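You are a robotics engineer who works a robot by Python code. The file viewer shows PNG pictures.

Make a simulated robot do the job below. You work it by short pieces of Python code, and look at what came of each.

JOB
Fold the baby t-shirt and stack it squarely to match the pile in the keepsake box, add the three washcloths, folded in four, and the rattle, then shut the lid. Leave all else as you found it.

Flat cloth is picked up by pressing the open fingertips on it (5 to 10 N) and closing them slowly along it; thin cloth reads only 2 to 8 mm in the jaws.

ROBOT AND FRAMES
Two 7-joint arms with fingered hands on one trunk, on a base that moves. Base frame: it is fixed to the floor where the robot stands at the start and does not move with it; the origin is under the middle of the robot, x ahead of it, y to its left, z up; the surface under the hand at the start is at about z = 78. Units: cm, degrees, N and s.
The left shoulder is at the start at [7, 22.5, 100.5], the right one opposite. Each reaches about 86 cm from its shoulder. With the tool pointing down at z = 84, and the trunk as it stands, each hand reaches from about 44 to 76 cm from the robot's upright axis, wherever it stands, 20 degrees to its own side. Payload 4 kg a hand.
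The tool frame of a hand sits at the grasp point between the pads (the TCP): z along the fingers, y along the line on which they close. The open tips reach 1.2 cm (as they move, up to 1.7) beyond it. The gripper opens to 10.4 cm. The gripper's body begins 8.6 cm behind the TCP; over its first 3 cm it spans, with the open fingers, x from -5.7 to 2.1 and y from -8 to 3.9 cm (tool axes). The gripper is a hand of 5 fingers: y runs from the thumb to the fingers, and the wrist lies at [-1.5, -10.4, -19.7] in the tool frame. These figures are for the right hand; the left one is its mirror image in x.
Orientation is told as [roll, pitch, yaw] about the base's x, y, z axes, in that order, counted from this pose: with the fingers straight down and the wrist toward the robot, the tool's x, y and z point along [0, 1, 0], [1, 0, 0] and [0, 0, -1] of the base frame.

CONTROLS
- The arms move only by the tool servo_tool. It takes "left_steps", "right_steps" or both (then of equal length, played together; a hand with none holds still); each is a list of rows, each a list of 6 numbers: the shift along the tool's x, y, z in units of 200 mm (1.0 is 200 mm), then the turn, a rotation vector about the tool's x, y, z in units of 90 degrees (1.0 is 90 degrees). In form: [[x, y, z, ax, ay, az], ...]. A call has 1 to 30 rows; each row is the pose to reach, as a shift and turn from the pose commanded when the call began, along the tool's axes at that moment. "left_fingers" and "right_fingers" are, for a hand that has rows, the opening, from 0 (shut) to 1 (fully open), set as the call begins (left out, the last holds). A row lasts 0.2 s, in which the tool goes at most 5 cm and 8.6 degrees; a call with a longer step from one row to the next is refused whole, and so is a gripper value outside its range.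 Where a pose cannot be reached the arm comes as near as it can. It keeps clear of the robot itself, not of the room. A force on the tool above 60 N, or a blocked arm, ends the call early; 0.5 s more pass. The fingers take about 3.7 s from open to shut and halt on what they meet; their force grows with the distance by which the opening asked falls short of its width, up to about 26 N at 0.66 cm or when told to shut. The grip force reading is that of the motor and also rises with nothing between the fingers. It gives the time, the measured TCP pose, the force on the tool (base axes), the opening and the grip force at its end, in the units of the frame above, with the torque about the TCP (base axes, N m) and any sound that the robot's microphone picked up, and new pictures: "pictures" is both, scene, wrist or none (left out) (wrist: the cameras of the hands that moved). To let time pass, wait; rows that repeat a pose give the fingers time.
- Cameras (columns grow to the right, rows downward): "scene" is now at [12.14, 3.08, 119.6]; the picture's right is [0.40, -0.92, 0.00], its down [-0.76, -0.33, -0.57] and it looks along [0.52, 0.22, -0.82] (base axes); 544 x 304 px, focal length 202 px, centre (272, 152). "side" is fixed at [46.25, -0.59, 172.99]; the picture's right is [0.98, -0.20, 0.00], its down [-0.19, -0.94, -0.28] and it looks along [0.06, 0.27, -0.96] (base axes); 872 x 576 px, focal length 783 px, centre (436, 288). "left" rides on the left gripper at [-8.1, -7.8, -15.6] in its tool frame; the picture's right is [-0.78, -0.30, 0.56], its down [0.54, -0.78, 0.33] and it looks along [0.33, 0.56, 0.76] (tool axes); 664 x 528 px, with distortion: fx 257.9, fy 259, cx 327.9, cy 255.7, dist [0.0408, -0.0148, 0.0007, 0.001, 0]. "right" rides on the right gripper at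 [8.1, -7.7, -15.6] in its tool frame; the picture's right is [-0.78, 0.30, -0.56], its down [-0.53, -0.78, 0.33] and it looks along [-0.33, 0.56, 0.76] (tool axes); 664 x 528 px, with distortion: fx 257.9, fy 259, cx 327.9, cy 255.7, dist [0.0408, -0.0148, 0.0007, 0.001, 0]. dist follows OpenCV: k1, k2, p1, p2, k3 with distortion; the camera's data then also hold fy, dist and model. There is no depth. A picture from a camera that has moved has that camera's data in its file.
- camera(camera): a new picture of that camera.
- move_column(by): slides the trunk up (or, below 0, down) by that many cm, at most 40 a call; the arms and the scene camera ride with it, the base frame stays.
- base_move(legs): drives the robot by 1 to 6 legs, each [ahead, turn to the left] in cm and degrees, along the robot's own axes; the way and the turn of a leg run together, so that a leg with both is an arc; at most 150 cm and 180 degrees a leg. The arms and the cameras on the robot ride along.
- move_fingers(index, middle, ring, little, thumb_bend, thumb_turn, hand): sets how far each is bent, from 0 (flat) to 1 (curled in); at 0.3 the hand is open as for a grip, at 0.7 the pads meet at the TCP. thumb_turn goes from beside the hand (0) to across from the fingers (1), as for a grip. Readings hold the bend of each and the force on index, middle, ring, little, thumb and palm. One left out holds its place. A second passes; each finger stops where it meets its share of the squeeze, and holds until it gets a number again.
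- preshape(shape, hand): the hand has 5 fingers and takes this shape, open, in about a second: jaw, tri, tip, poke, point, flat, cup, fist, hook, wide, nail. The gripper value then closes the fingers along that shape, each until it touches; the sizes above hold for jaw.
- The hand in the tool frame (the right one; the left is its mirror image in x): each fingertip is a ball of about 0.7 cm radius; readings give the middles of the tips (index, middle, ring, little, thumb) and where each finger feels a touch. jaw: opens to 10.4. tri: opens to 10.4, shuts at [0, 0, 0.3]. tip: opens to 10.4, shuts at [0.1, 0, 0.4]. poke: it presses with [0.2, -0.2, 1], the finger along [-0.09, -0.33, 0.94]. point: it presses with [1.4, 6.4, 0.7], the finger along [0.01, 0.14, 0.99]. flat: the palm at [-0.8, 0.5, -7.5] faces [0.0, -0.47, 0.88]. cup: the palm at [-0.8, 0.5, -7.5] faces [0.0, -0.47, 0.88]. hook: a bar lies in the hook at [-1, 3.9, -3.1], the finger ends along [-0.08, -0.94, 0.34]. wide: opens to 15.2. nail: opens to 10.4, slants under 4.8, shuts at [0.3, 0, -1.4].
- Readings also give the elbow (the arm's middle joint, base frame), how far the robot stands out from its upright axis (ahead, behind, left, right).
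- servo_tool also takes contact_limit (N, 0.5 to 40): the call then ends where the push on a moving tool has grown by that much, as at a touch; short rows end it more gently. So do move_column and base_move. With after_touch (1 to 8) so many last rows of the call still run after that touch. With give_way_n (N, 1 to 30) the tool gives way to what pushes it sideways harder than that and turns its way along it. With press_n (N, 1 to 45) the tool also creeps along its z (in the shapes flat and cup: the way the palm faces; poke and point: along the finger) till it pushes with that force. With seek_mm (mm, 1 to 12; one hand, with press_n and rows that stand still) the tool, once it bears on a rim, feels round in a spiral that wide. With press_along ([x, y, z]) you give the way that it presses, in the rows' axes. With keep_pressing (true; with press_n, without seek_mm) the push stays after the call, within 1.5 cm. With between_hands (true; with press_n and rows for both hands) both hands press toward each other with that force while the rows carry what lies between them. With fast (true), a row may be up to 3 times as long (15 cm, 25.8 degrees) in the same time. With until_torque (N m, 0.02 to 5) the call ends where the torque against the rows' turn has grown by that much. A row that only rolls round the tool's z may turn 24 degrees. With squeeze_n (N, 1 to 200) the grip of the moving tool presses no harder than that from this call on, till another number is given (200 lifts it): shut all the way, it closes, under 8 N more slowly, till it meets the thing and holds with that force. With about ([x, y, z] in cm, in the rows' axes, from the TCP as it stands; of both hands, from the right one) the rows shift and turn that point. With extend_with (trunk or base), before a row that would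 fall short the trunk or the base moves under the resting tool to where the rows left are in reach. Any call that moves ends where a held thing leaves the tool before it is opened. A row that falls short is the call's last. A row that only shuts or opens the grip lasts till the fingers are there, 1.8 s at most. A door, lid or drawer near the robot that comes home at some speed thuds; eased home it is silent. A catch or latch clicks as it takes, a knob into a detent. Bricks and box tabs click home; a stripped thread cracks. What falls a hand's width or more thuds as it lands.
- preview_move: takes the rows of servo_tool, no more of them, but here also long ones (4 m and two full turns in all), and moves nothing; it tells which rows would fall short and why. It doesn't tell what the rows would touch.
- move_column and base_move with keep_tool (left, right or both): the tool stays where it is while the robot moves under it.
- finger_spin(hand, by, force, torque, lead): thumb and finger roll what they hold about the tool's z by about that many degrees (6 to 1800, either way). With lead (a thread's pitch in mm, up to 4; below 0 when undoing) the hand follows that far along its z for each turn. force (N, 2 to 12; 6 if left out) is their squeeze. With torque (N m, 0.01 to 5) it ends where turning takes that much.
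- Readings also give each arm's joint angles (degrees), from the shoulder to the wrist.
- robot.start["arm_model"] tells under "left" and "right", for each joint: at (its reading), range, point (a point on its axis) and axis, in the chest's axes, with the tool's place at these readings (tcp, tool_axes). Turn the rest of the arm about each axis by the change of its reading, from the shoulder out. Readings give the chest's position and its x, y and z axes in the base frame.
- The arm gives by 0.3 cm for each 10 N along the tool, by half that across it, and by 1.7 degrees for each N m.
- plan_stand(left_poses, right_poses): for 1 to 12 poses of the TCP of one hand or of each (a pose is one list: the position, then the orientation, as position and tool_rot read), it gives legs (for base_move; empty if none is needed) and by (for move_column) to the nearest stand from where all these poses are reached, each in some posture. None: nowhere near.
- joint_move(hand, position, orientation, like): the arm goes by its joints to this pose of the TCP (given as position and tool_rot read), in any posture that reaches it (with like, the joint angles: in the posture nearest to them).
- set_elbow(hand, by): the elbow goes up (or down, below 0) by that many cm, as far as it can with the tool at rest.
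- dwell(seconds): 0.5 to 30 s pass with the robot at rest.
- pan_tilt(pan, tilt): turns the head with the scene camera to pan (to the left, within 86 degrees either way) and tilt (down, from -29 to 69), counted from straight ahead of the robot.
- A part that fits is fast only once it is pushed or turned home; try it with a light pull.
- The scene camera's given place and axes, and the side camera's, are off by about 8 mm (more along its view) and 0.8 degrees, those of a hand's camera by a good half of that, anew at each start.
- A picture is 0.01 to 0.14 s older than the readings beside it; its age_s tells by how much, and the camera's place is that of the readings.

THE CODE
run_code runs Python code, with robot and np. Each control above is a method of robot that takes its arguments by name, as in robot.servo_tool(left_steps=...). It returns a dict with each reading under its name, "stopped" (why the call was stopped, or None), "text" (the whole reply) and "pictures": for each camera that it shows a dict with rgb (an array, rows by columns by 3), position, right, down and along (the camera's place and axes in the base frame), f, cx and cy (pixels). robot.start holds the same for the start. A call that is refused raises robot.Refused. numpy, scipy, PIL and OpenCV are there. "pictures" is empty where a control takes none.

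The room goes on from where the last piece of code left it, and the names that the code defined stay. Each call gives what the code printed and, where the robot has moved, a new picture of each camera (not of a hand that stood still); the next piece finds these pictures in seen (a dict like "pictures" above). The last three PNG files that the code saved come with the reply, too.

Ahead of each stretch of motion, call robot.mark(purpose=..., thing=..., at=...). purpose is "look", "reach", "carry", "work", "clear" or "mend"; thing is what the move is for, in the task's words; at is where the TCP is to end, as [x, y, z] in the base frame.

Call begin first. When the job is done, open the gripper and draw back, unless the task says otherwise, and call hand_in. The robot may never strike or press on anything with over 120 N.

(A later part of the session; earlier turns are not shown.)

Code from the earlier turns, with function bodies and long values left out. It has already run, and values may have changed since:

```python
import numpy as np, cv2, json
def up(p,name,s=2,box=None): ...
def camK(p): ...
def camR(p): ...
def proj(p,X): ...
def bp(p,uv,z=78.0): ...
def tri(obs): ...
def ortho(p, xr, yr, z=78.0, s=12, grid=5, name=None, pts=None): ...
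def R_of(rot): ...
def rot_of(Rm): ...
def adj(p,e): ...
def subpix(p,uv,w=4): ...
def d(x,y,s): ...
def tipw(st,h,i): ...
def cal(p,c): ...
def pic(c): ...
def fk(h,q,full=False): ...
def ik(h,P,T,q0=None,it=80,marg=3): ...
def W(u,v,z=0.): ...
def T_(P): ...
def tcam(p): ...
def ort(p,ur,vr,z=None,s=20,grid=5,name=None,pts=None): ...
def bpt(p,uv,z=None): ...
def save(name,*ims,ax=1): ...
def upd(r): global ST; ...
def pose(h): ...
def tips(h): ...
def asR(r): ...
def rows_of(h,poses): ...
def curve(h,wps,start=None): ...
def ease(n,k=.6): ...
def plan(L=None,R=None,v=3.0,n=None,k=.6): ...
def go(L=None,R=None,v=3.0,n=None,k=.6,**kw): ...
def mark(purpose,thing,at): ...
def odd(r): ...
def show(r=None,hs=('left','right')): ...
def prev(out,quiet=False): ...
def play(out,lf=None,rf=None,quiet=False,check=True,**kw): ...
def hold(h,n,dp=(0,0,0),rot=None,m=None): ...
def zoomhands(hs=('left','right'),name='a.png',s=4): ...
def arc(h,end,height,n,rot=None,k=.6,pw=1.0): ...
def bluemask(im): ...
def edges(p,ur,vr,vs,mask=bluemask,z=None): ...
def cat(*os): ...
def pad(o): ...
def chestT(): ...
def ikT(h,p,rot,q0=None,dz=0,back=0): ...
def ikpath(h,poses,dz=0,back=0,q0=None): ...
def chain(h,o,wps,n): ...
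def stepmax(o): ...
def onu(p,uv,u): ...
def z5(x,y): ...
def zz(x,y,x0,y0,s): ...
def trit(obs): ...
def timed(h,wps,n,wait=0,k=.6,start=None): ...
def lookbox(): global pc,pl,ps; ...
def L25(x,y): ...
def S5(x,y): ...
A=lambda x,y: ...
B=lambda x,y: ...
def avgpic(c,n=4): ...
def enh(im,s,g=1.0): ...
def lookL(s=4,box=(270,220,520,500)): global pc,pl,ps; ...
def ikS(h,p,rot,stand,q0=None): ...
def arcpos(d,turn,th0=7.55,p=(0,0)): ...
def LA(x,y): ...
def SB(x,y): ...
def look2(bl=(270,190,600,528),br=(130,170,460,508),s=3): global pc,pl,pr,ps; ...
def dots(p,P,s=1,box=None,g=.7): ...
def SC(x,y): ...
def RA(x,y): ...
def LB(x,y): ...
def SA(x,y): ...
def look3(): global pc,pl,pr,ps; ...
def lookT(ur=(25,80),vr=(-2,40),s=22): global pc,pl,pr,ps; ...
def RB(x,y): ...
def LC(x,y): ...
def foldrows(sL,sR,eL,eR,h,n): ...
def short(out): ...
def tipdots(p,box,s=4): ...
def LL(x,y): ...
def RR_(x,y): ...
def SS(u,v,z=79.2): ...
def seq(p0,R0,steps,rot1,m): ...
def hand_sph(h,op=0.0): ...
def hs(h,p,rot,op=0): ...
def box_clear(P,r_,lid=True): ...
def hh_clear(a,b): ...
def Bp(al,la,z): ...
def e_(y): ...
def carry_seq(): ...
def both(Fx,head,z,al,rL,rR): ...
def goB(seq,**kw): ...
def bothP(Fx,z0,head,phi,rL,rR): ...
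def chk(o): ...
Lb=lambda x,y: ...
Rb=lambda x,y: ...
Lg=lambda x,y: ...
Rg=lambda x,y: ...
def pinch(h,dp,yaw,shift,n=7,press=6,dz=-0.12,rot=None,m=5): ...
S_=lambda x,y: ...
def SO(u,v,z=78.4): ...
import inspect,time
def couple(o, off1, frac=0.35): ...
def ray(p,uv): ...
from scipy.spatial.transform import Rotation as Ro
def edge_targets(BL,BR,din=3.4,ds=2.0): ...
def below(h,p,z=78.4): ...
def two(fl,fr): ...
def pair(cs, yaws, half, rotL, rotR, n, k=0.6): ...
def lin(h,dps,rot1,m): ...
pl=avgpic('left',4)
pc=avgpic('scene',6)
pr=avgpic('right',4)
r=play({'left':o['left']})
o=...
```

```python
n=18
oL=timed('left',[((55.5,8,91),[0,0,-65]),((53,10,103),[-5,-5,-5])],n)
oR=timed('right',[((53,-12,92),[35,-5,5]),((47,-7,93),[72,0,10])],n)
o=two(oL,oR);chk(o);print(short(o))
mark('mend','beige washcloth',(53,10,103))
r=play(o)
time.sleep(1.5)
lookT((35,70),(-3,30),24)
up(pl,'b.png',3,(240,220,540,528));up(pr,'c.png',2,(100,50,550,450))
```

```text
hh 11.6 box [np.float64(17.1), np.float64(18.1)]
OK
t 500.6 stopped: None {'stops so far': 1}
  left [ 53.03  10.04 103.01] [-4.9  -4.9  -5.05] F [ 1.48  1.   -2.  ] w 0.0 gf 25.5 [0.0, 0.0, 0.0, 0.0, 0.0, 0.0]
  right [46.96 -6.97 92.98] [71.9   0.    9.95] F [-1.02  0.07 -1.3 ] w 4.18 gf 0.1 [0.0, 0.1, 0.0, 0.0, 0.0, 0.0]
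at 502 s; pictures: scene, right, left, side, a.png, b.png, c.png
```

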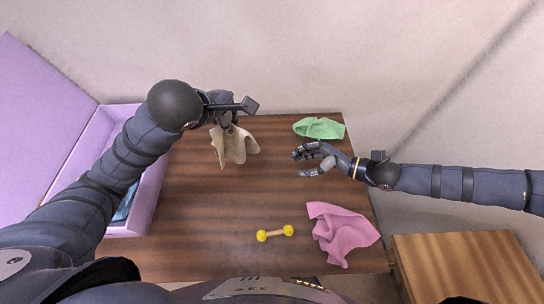

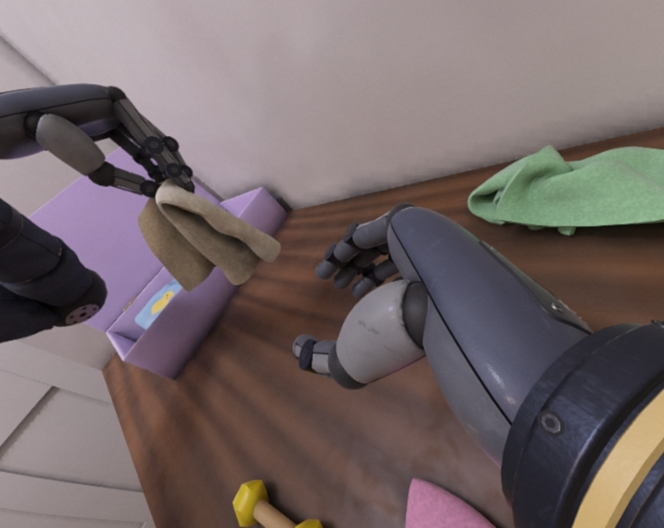

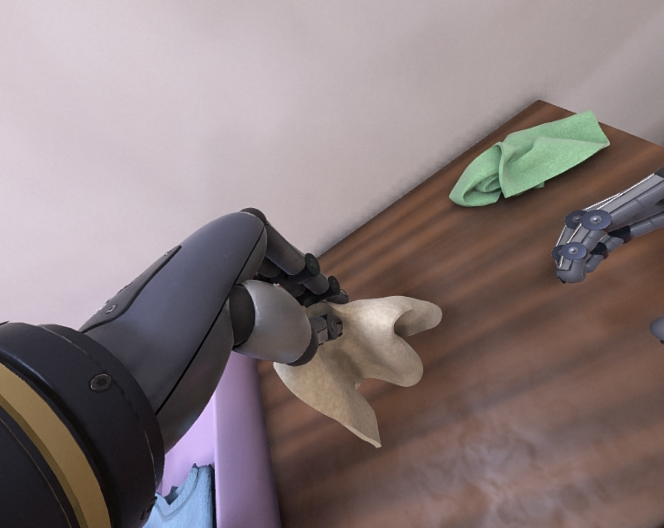

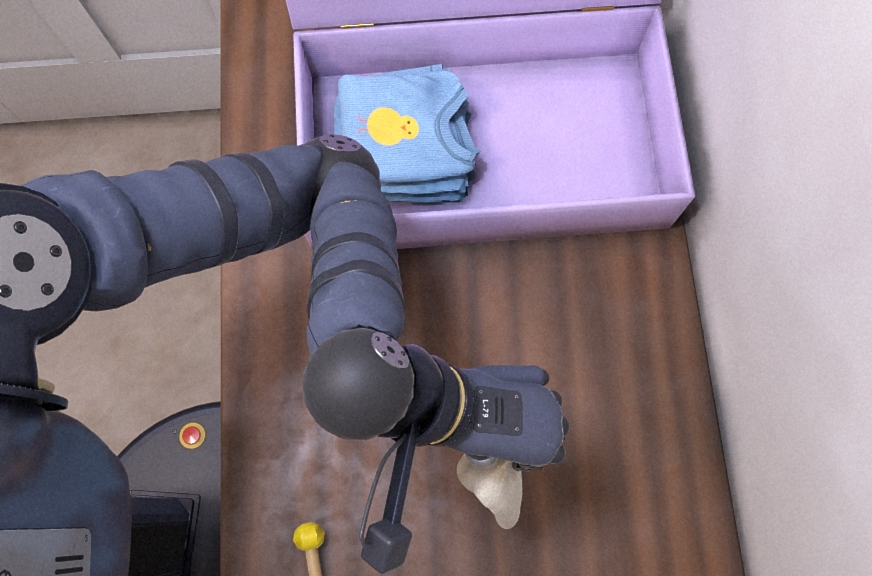

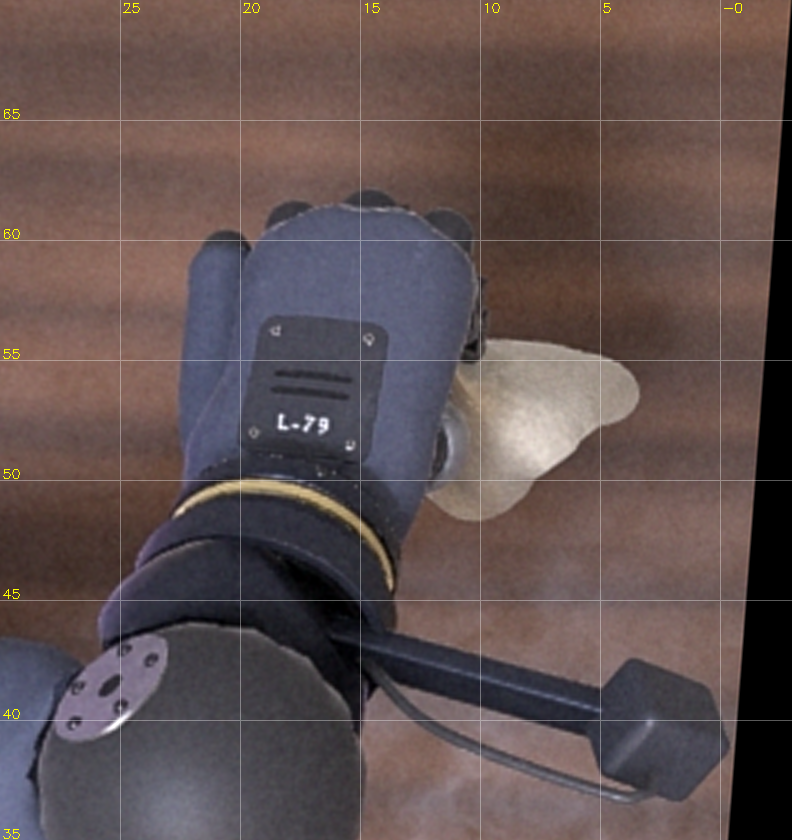

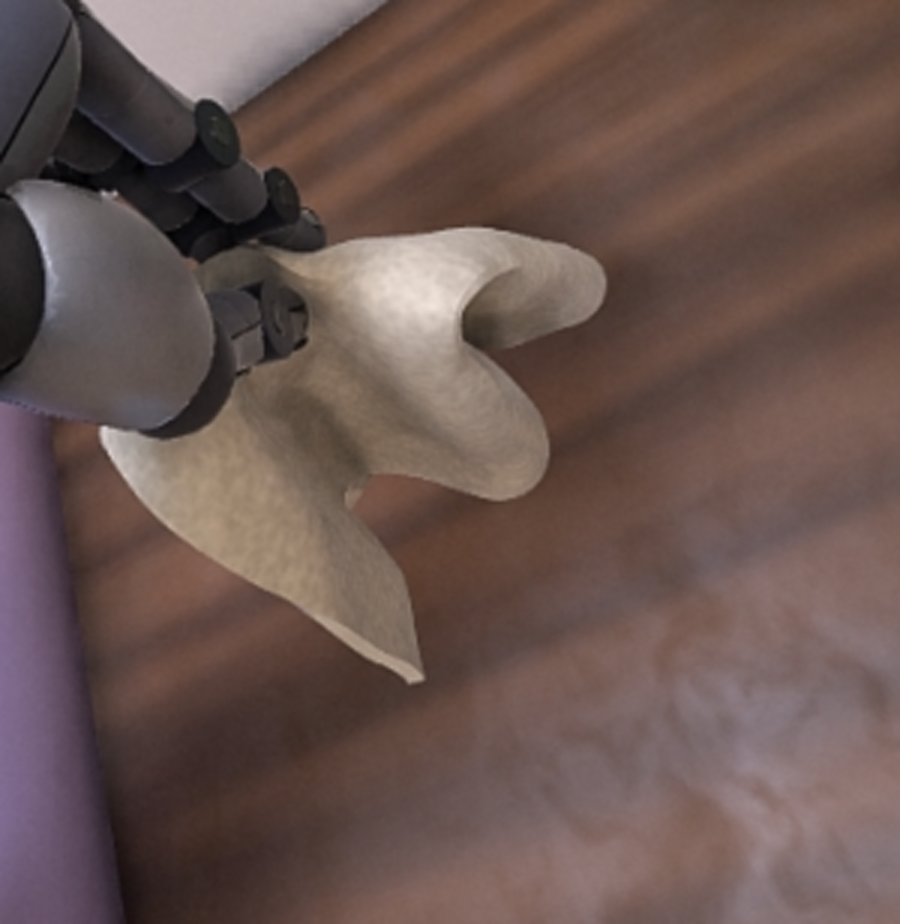

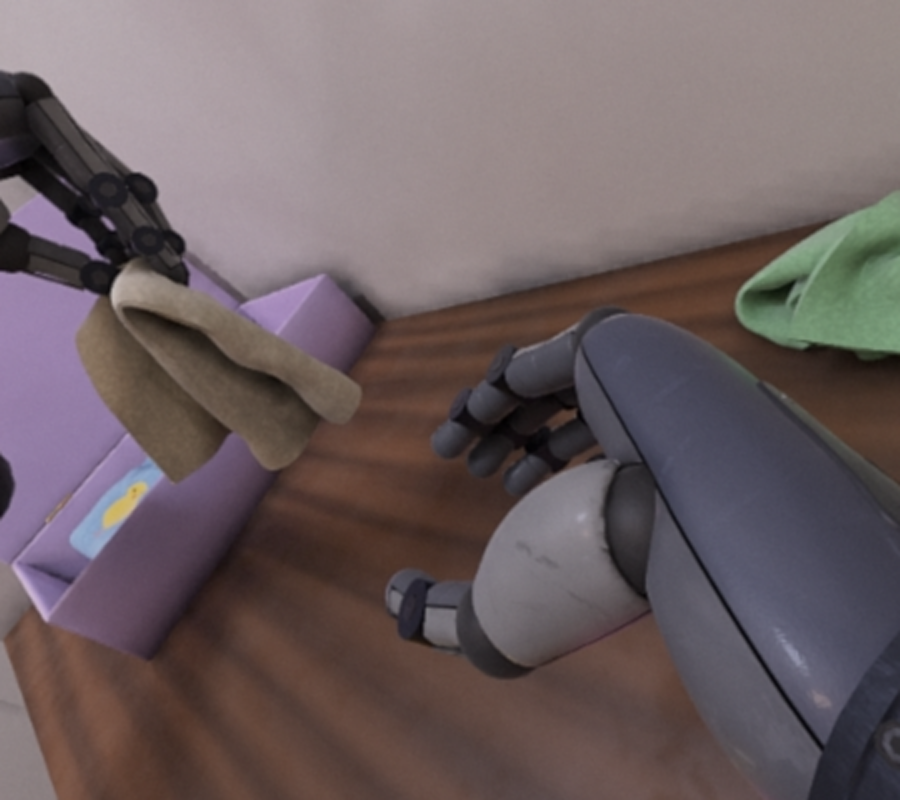

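```python
up(pc,'a.png',12,(195,110,275,180));up(pr,'b.png',6,(120,170,300,310))
print('corner',trit([(pl,(380,447)),(pr,(188,291)),(pc,(222,169.5))]))
print('edge1',trit([(pl,(375,410)),(pr,(212,267))]))
print('edge2',trit([(pl,(274,364)),(pr,(139,220))]))
```

```text
corner (array([44.98, 13.76, 94.74]), [[-0.2, -0.1], [0.1, -0.7], [0.1, 0.4]])
edge1 (array([47.98, 12.99, 94.42]), [[-2.6, -9.0], [-3.3, 4.5]])
edge2 (array([ 49.76,  15.16, 103.68]), [[5.2, 18.6], [4.1, -10.0]])
at 502 s; pictures: a.png, b.png
```

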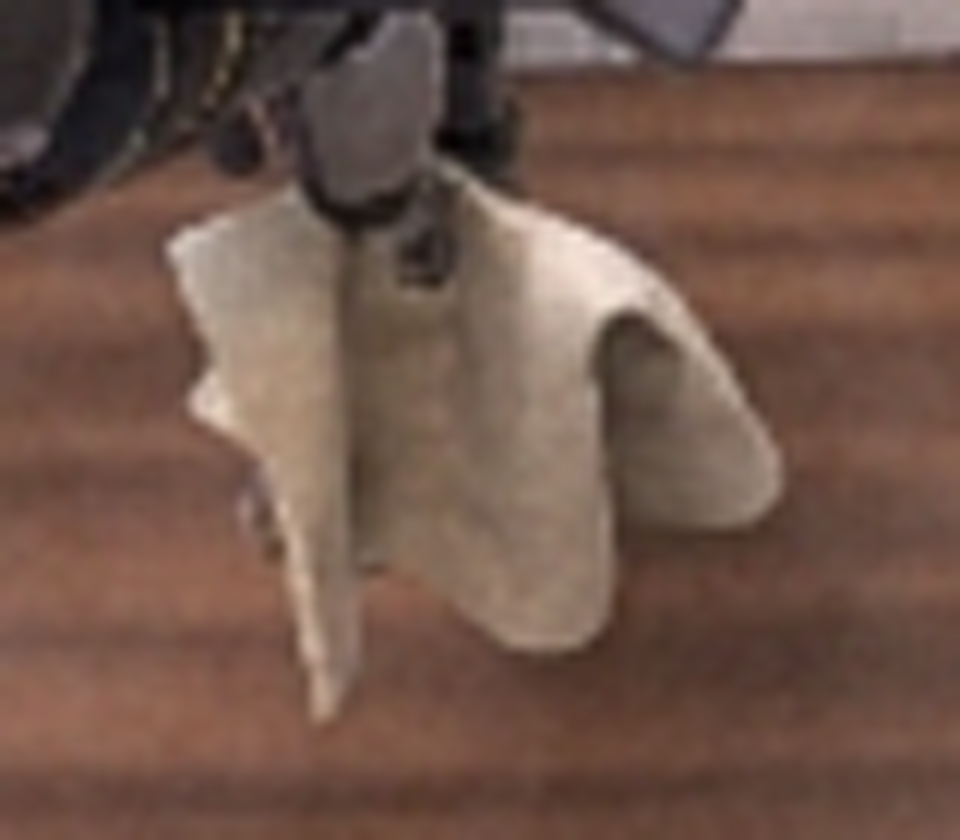

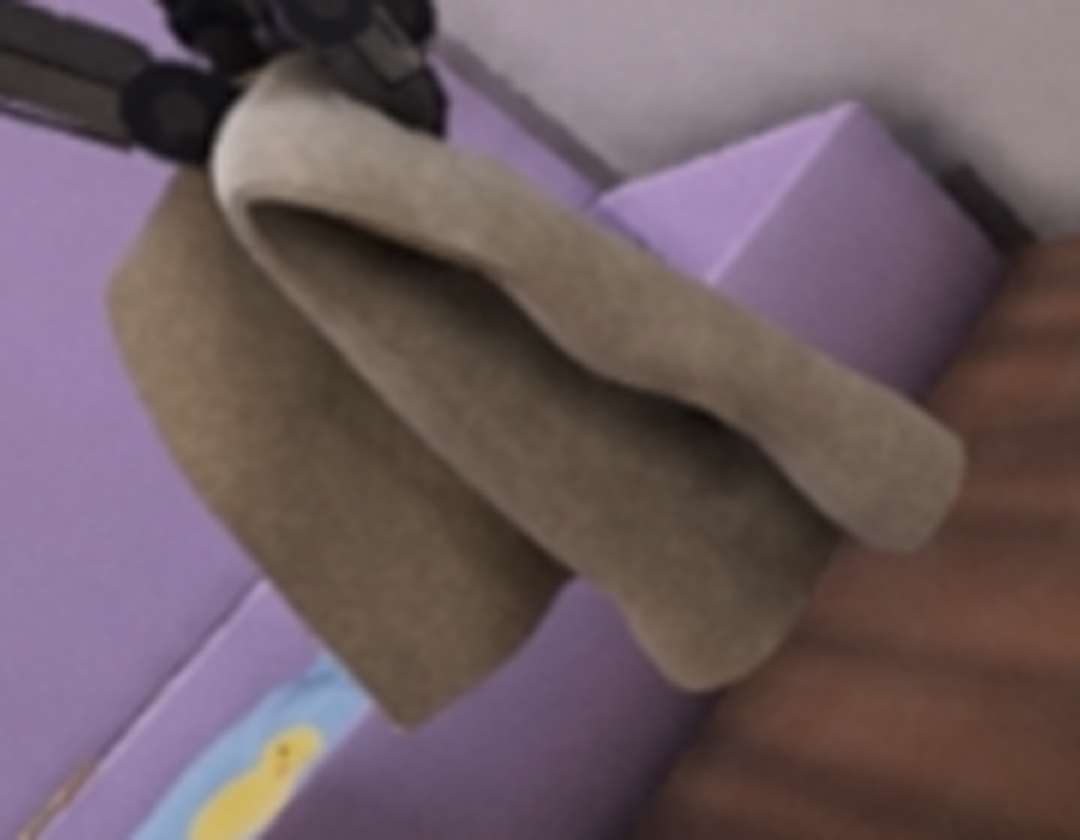

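```python
def rz(a): return Ro.from_euler('z',a,degrees=True).as_matrix()
PL1=np.array([57,11,103.]);C=PL1+rz(60)@(np.array([45,13.8,94.7])-pose('left')[0]);print(C)
RR=asR([72,0,-33]);print(RR.round(2))
bis=rz(60)@np.array([np.cos(np.radians(13)),-0.04,np.sin(np.radians(13))])
G=C+2.2*bis-0.3*RR[:,2];pre=G-6*RR[:,2];print(G,pre)
n=13
o=two(timed('left',[(PL1,[-5,-5,55])],n),timed('right',[((46.3,-4.5,95.5),[72,0,-15]),(pre,[72,0,-33])],n))
chk(o);print(short(o))
```

```text
[49.73  5.92 94.69]
[[ 0.17  0.84  0.52]
 [ 0.26 -0.54  0.8 ]
 [ 0.95  0.   -0.31]]
[50.73  7.5  95.28] [47.62  2.71 97.13]
hh 9.8 box [np.float64(20.0), np.float64(27.9)]
OK
at 502 s; pictures: scene, side
```

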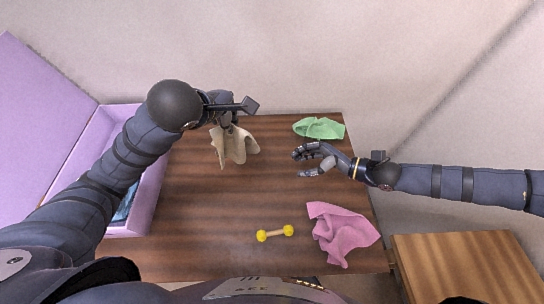

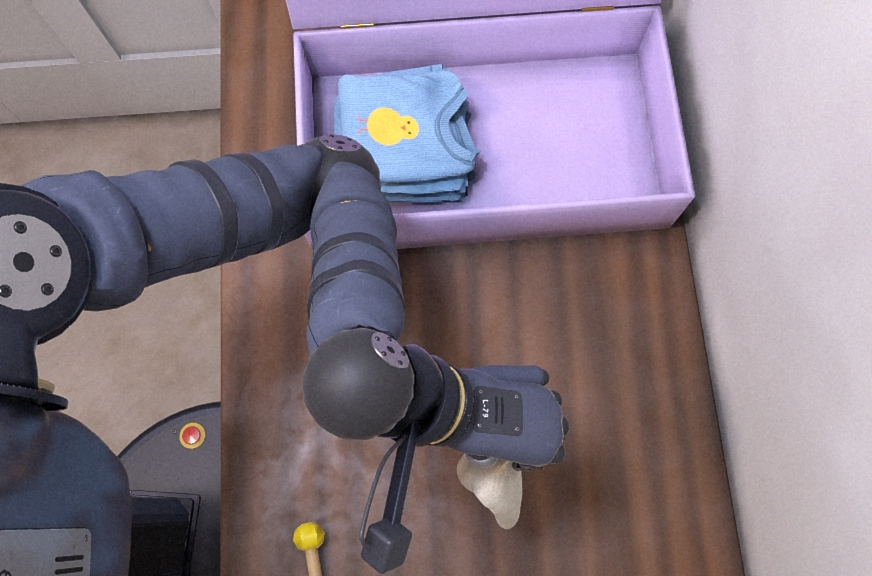

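```python
mark('reach','beige washcloth',tuple(pre))
r=play(o)
time.sleep(1.5)
lookT((35,70),(-3,30),24)
up(pl,'b.png',3,(240,220,540,528));up(pr,'c.png',3,(180,170,430,420));up(pc,'a.png',9,(200,110,300,200))
```

```text
t 505.3 stopped: None {'stops so far': 1}
  left [ 57.    10.97 103.02] [-5.   -4.8  54.75] F [ 1.12  1.46 -0.7 ] w 0.0 gf 26.2 [0.0, 0.1, 0.0, 0.1, 0.1, 0.0]
  right [47.54  2.71 97.14] [ 72.    -0.1  -32.85] F [-0.16  0.48 -2.1 ] w 4.18 gf 0.0 [0.0, 0.0, 0.0, 0.0, 0.0, 0.0]
at 507 s; pictures: scene, right, left, side, b.png, c.png, a.png
```

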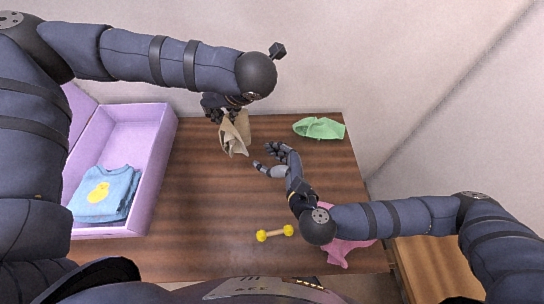

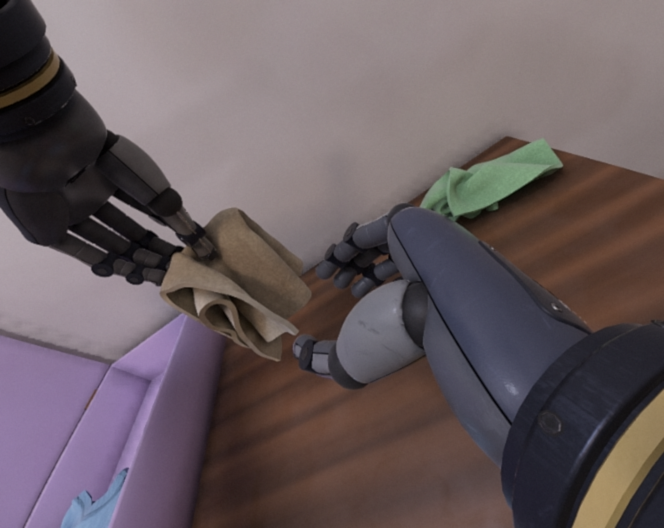

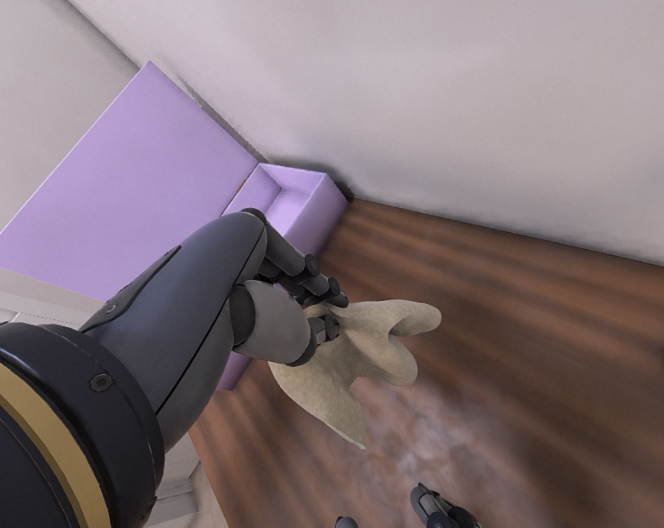

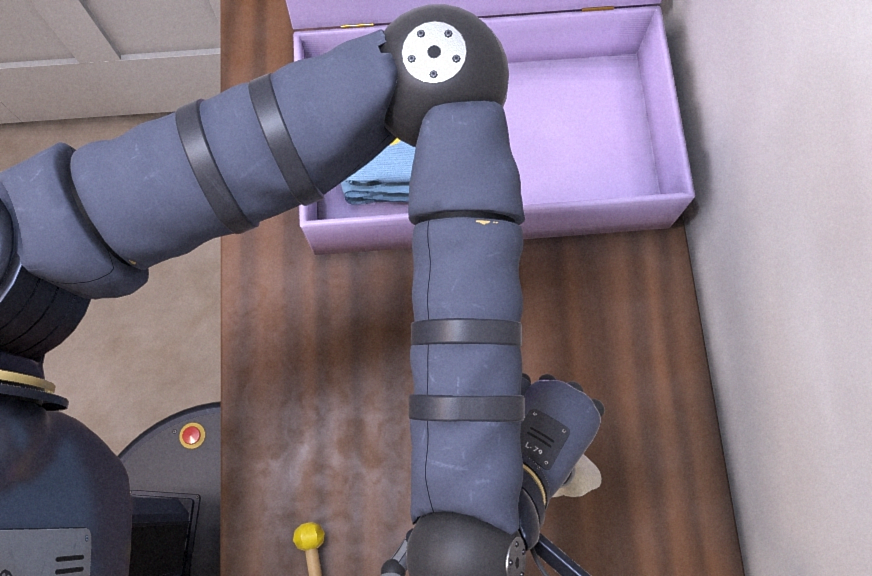

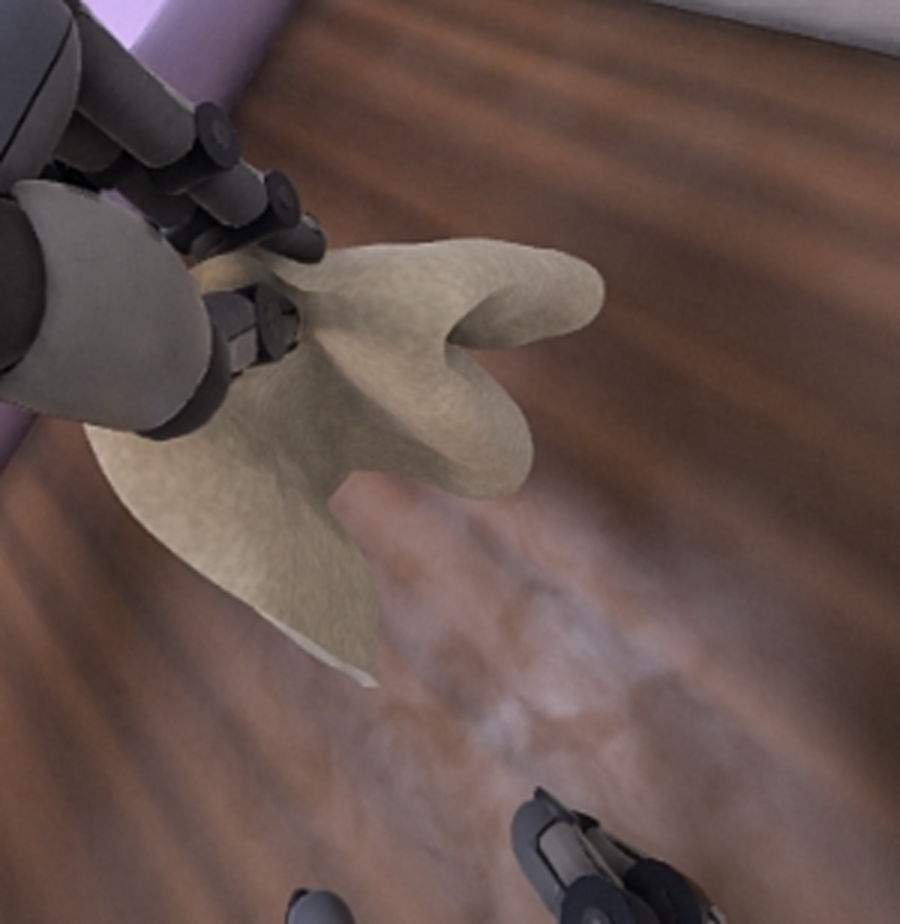

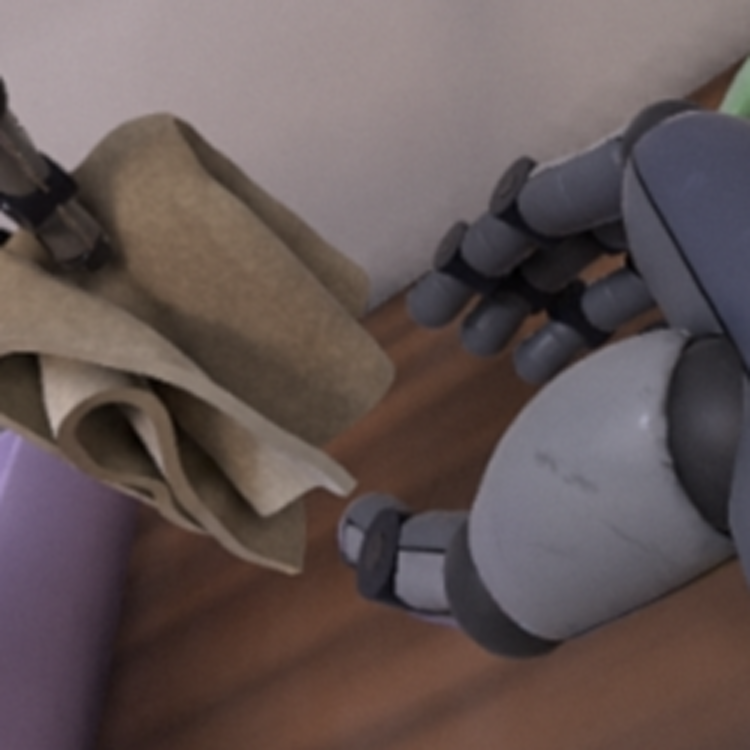

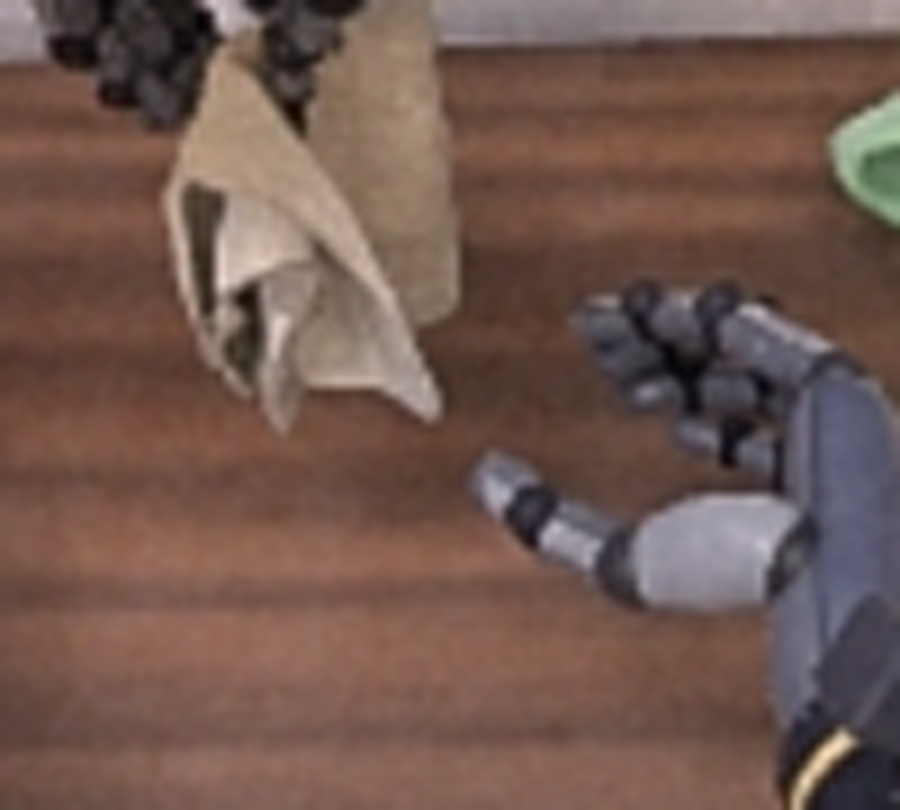

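```python
C1,e=trit([(pl,(365,448)),(pr,(297.5,333)),(pc,(248.5,156.5))]);print(C1,e)
C2,e=trit([(pr,(280,360.5)),(pc,(231.3,158))]);print(C2,e)
C3,e=trit([(pr,(268,341.5)),(pc,(233,152.5))]);print(C3,e)
E1,e=trit([(pl,(325,421)),(pr,(243,296)),(pc,(240,138))]);print(E1,e)
p,Rm=pose('right')
for q in (C1,C2,C3,E1): print(np.round(Rm.T@(q-p),1))
```

```text
[48.89  6.85 94.66] [[-1.7, -0.6], [1.6, -0.2], [0.0, -0.2]]
[51.04 12.47 90.52] [[0.0, -0.3], [-0.0, 0.1]]
[51.16 11.44 93.48] [[-0.0, 0.7], [0.1, -0.2]]
[ 50.48   8.26 100.25] [[0.8, -4.6], [-4.1, -3.0], [1.0, 1.9]]
[-1.1 -1.1  4.8]
[-3.2 -2.4 11.6]
[-0.6 -1.7 10. ]
[ 4.9 -0.5  5. ]
at 507 s; pictures: none, as the robot has not moved
```

```python
d=Rm@np.array([0.7,-0.95,6.2])
mark('reach','beige washcloth',tuple(p+d))
r=play({'right':hold('right',5,d,m=5)},rf=0.3,quiet=True)
r=play({'right':hold('right',7)},rf=0)
print(tips('right')[[0,1,2,4]])
lookT((35,70),(-3,30),24)
up(pl,'b.png',3,(240,220,540,528));up(pr,'c.png',3,(180,170,430,420));up(pc,'a.png',9,(200,110,300,200))
```

```text
t 512.2 stopped: None {'stops so far': 1}
  right [50.15  8.35 95.85] [ 72.    -0.1  -32.85] F [-1.25  1.05 -1.3 ] w 0.0 gf 26.0 [0.0, 0.1, 0.1, 0.1, 0.0, 0.0]
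[[50.98  8.61 96.32]
 [49.94  8.41 94.6 ]
 [49.74  7.79 93.23]
 [49.92  9.11 95.74]]
at 512 s; pictures: scene, right, side, b.png, c.png, a.png
```

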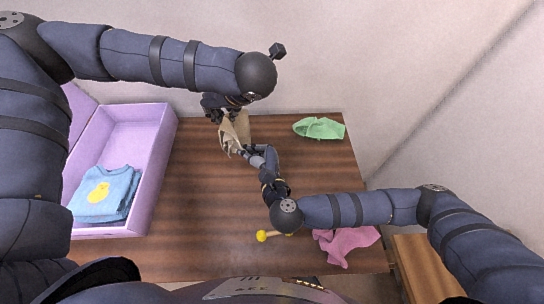

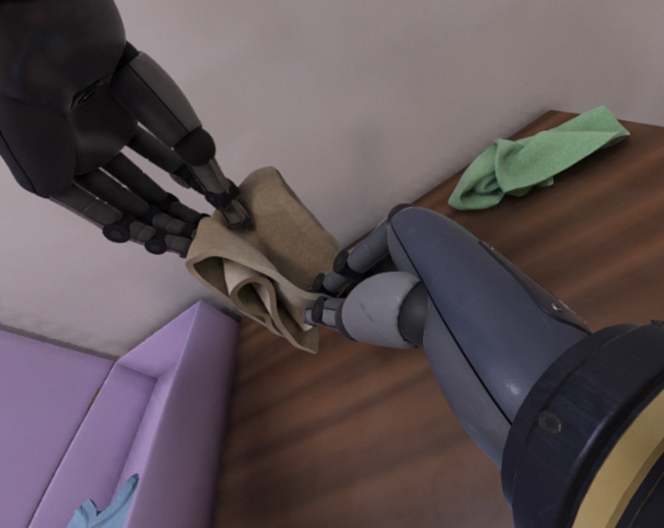

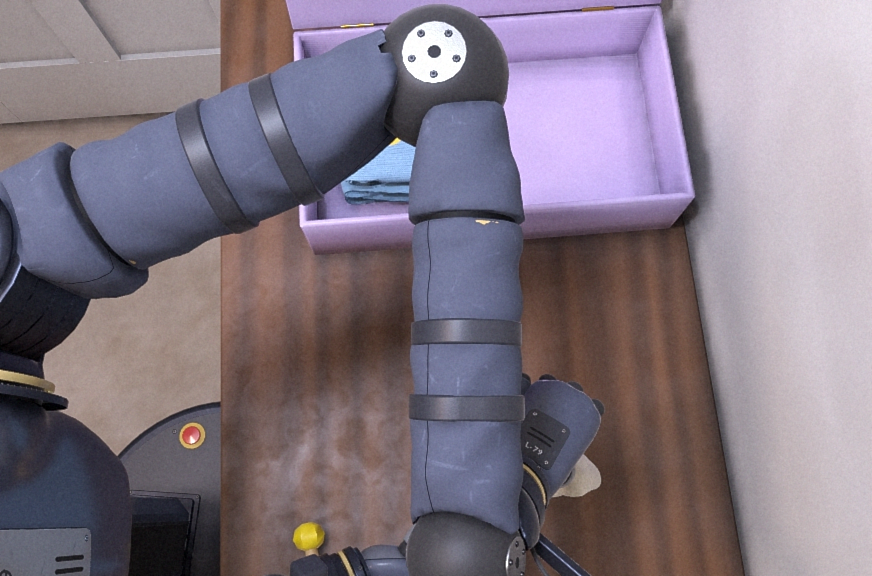

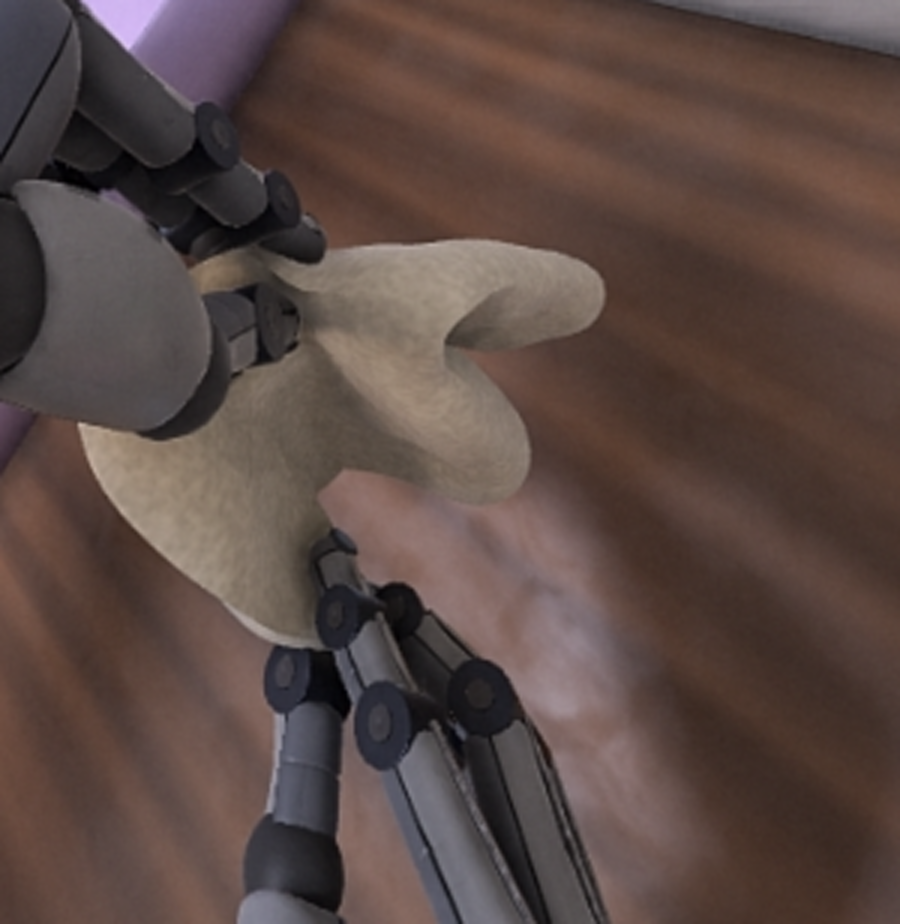

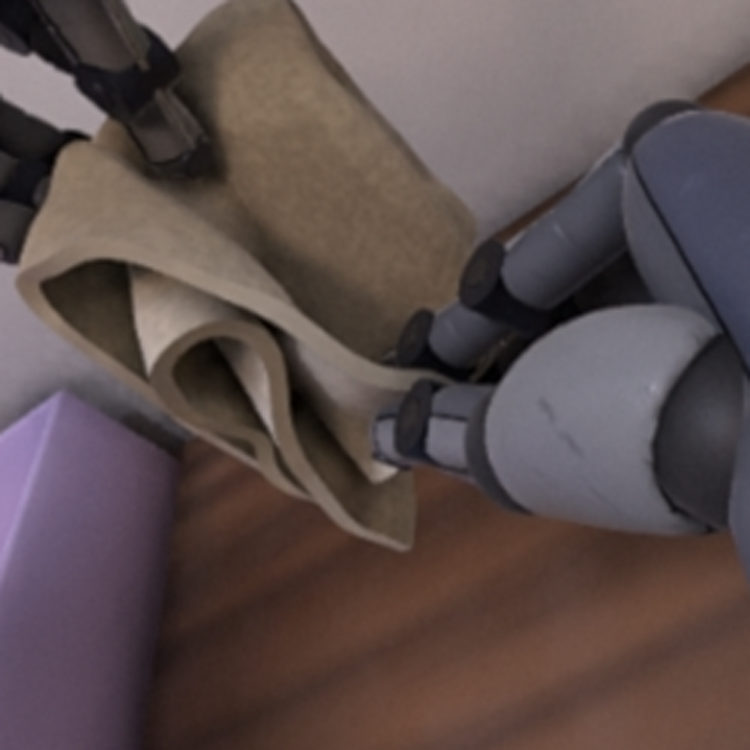

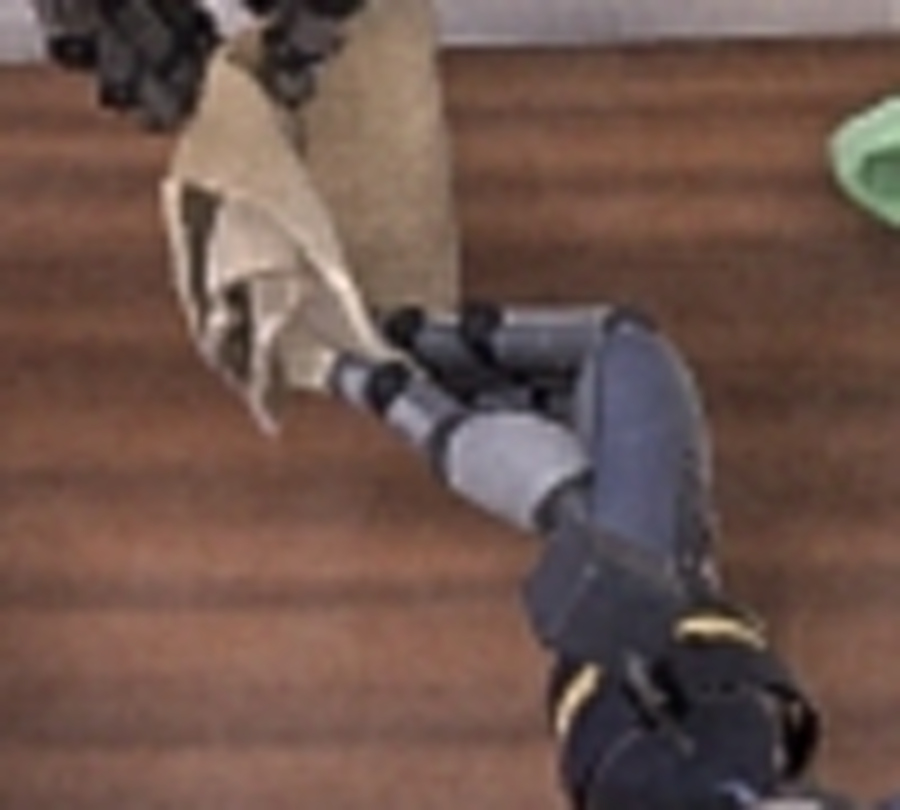

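```python
n=20
oL=timed('left',[((57.5,15,106),[-12,-5,45]),((56,23,101),[-42,-3,18]),((52,21,92),[-72,0,-5])],n,wait=2)
oR=timed('right',[((50.5,4,102),[52,-8,-20]),((54,1,112.5),[15,-20,0])],n-2,wait=4)
o=two(oL,oR);chk(o);print(short(o),len(oL),len(oR))
mark('mend','beige washcloth',(54,1,112.5))
r=play(o,lf=0.42)
time.sleep(3)
lookT((35,70),(-3,30),24)
up(pl,'b.png',2,(200,0,664,420));up(pr,'c.png',2,(100,200,450,528));up(pc,'a.png',6,(200,50,340,200))
```

```text
hh 7.2 box [np.float64(3.3), np.float64(23.3)]
right hand would fall short: row 10, 11, 12, 13, 14, 15, 16, 17, 18, 19, 20, 21, 22 (row 10: joint 5 at its end (1 is at the shoulder); short by 1.0 c 22 22
right hand would fall short: row 10, 11, 12, 13, 14, 15, 16, 17, 18, 19, 20, 21, 22 (row 10: joint 5 at its end (1 is at the shoulder); short by 1.0 cm and 3.0 degrees; the last pose is in reach with the trunk moved by 5.0 cm; with extend_with the robot looks for a place from which the rows are in reach)
Traceback (most recent call last):
  File "code226", line 6, in <module>
    r=play(o,lf=0.42)
  File "code9", line 16, in play
    if check and not prev(out,True): raise RuntimeError('not in reach; nothing moved')
                                     ^^^^^^^^^^^^^^^^^^^^^^^^^^^^^^^^^^^^^^^^^^^^^^^^^
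RuntimeError: not in reach; nothing moved
at 512 s; pictures: scene, side
```

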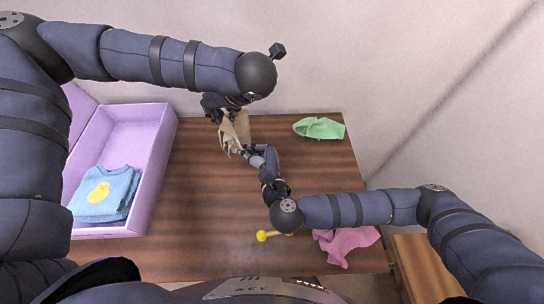

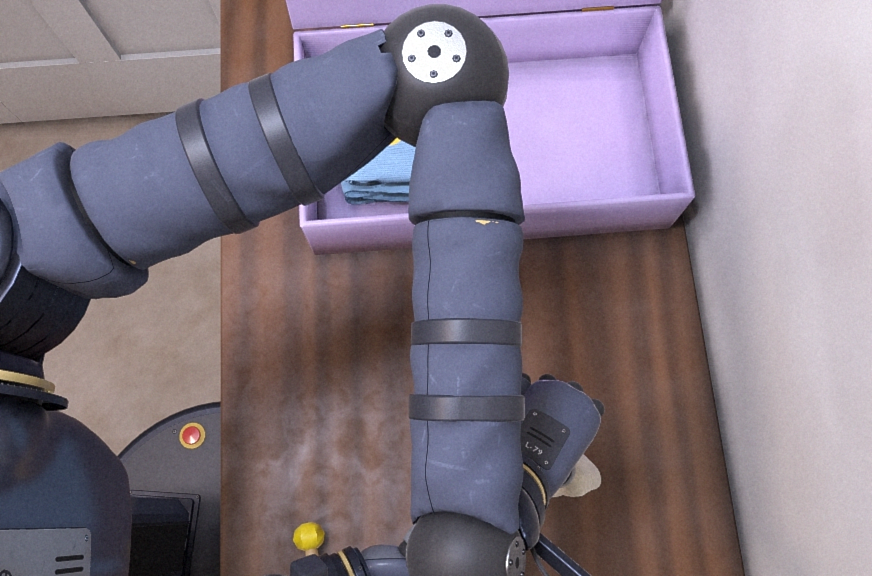

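```python
r=robot.camera(camera='side') if False else r
print(r['right_joint angles'],robot.start['arm_model']['right']['range'],T_(np.array(r['right_elbow'])))
print(r['left_joint angles'],robot.start['arm_model']['left']['range'])
for wps in ([((51.5,4,99),[55,-8,-10]),((55,1,106),[30,-18,5]),((57,1,112.5),[15,-25,10])],
            [((53,4,99),[50,-8,-10]),((58,1,105),[25,-18,5]),((60,1,112.5),[15,-25,10])],
            [((52,4,99),[65,-5,-5]),((55,1,106),[50,-15,10]),((57,1,112.5),[30,-25,15])],
            [((53,3,97),[45,-5,-10]),((57,1,104),[20,-15,0]),((58,1,112.5),[15,-25,0])]):
    oR=timed('right',wps,18,wait=4);print(short({'right':oR}))
```

```text
[45.3, 19.3, -96.3, 119.9, 148.6, 76.3, -18.5] [[-66.0, 170.0], [-23.0, 147.0], [-147.0, 147.0], [2.0, 144.0], [-164.0, 164.0], [-115.0, 115.0], [-172.0, 172.0]] [ 31.53 -33.15 100.1 ]
[97.6, 29.4, -100.1, 116.9, 66.9, -114.8, 147.0] [[-66.0, 170.0], [-23.0, 147.0], [-147.0, 147.0], [2.0, 144.0], [-164.0, 164.0], [-115.0, 115.0], [-172.0, 172.0]]
right hand would fall short: row 11, 12, 13, 14, 15, 16, 17, 18, 19, 20, 21, 22 (row 11: joint 5 at its end (1 is at the shoulder); short by 1.2 cm an
right hand would fall short: row 10, 11, 12, 13, 14, 15, 16, 17, 18, 19, 20, 21, 22 (row 10: joint 5 at its end (1 is at the shoulder); short by 1.0 c
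OK
right hand would fall short: row 9, 10, 11, 12, 13, 14, 15, 16, 17, 18, 19, 20, 21, 22 (row 9: joint 5 at its end (1 is at the shoulder); short by 0.3
at 512 s; pictures: scene, side
```

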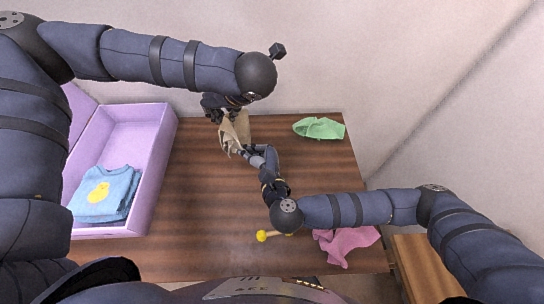

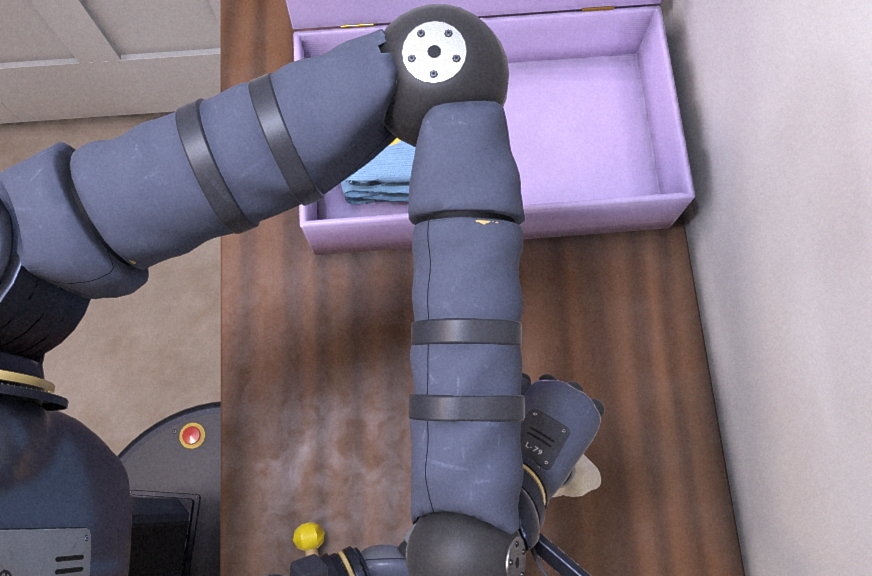

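```python
am=robot.start['arm_model']['right']
print({k:np.round(np.array(v,float),2).tolist() for k,v in am.items() if k in('at','point','axis','tcp','tool_axes','slides')})
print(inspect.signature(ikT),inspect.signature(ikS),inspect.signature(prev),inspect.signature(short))
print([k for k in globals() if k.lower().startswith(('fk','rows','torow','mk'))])
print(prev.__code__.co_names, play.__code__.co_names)
```

```text
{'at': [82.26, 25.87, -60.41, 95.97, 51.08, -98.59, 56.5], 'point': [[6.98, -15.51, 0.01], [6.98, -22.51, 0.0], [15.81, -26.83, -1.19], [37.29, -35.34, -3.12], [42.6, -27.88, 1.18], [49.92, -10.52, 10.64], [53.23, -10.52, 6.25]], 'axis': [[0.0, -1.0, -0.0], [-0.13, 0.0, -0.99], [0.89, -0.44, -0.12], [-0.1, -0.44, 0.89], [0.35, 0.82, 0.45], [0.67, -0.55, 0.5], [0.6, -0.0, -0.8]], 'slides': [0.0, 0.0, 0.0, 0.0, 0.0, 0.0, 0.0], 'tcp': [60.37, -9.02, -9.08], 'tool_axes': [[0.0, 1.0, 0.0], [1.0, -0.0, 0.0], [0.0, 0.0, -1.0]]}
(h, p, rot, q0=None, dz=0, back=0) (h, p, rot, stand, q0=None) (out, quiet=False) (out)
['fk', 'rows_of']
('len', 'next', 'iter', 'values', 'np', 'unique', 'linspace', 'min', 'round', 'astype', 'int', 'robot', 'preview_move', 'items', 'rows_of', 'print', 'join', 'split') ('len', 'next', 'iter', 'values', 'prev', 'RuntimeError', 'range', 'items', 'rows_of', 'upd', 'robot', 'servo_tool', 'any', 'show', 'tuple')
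at 512 s; pictures: none, as the robot has not moved
```

```python
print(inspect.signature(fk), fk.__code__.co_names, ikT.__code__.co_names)
CH=np.array(r['chest position']);CA=np.array(r['chest axes']);print(CH,CA)
def fkT(h,q):
    a=robot.start['arm_model'][h]
    P=np.array(a['point'],float);A=np.array(a['axis'],float);t=np.array(a['tcp'],float);X=np.array(a['tool_axes'],float)
    for i in range(7):
        Rm=Ro.from_rotvec(np.radians(q[i]-a['at'][i])*A[i]/np.linalg.norm(A[i])).as_matrix()
        P[i+1:]=(P[i+1:]-P[i])@Rm.T+P[i];A[i+1:]=A[i+1:]@Rm.T;t=Rm@(t-P[i])+P[i];X=X@Rm.T
    f=lambda x:T_(CH+x@CA)
    Rt=np.array([T_(x@CA) for x in X]).T
    return f(t),Rt,f(P[3]),f(P[5])
q0=np.array(r['right_joint angles']);t,Rt,el,wr=fkT('right',q0);print(t,rot_of(Rt),el,wr,pose('right')[0])
from scipy.optimize import least_squares
def ik2(h,p,rot,qs,w=0.01):
    Rg=asR(rot);rg=np.array(robot.start['arm_model'][h]['range'])
    def f(q):
        t,Rt,el,wr=fkT(h,q)
        return np.r_[t-np.array(p),np.degrees(Ro.from_matrix(Rt@Rg.T).as_rotvec())*0.5,w*(q-qs)]
    s=least_squares(f,np.clip(qs,rg[:,0]+1,rg[:,1]-1),bounds=(rg[:,0],rg[:,1]));return s.x,np.abs(f(s.x)[:6]).max()
q1,e=ik2('right',(56,0,112.5),[20,-25,5],np.array([75,25,-80,105,30,-85,80.]));print(q1.round(),e)
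for s in np.linspace(0,1,11):
    t,Rt,el,wr=fkT('right',q0+(q1-q0)*s);print(round(s,1),t.round(1),rot_of(Rt).round(),el.round(),wr.round())
```

```text
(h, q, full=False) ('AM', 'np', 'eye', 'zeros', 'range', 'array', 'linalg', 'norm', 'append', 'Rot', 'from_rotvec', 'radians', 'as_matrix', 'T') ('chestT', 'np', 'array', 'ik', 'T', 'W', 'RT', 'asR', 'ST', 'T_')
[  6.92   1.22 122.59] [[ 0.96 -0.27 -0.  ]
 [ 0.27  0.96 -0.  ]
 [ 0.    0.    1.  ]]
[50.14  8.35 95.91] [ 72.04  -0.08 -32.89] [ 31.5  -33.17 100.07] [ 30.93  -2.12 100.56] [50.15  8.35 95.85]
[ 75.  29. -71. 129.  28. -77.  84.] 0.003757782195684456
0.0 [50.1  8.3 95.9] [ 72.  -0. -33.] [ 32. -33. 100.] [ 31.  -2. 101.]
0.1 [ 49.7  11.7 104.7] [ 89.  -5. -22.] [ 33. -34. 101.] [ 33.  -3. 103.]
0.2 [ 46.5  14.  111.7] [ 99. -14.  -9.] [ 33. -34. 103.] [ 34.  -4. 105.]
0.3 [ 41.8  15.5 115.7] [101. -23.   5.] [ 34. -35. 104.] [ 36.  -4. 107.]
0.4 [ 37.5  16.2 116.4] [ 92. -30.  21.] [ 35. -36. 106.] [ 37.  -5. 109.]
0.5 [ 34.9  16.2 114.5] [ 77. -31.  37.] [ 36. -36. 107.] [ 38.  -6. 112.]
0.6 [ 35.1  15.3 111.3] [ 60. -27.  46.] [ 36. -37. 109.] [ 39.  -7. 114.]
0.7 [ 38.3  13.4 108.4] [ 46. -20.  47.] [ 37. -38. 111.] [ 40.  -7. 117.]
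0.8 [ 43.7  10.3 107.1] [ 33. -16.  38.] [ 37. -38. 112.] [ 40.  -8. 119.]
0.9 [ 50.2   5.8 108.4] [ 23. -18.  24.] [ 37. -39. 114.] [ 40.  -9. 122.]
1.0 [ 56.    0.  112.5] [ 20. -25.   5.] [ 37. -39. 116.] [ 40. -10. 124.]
at 512 s; pictures: none, as the robot has not moved
```

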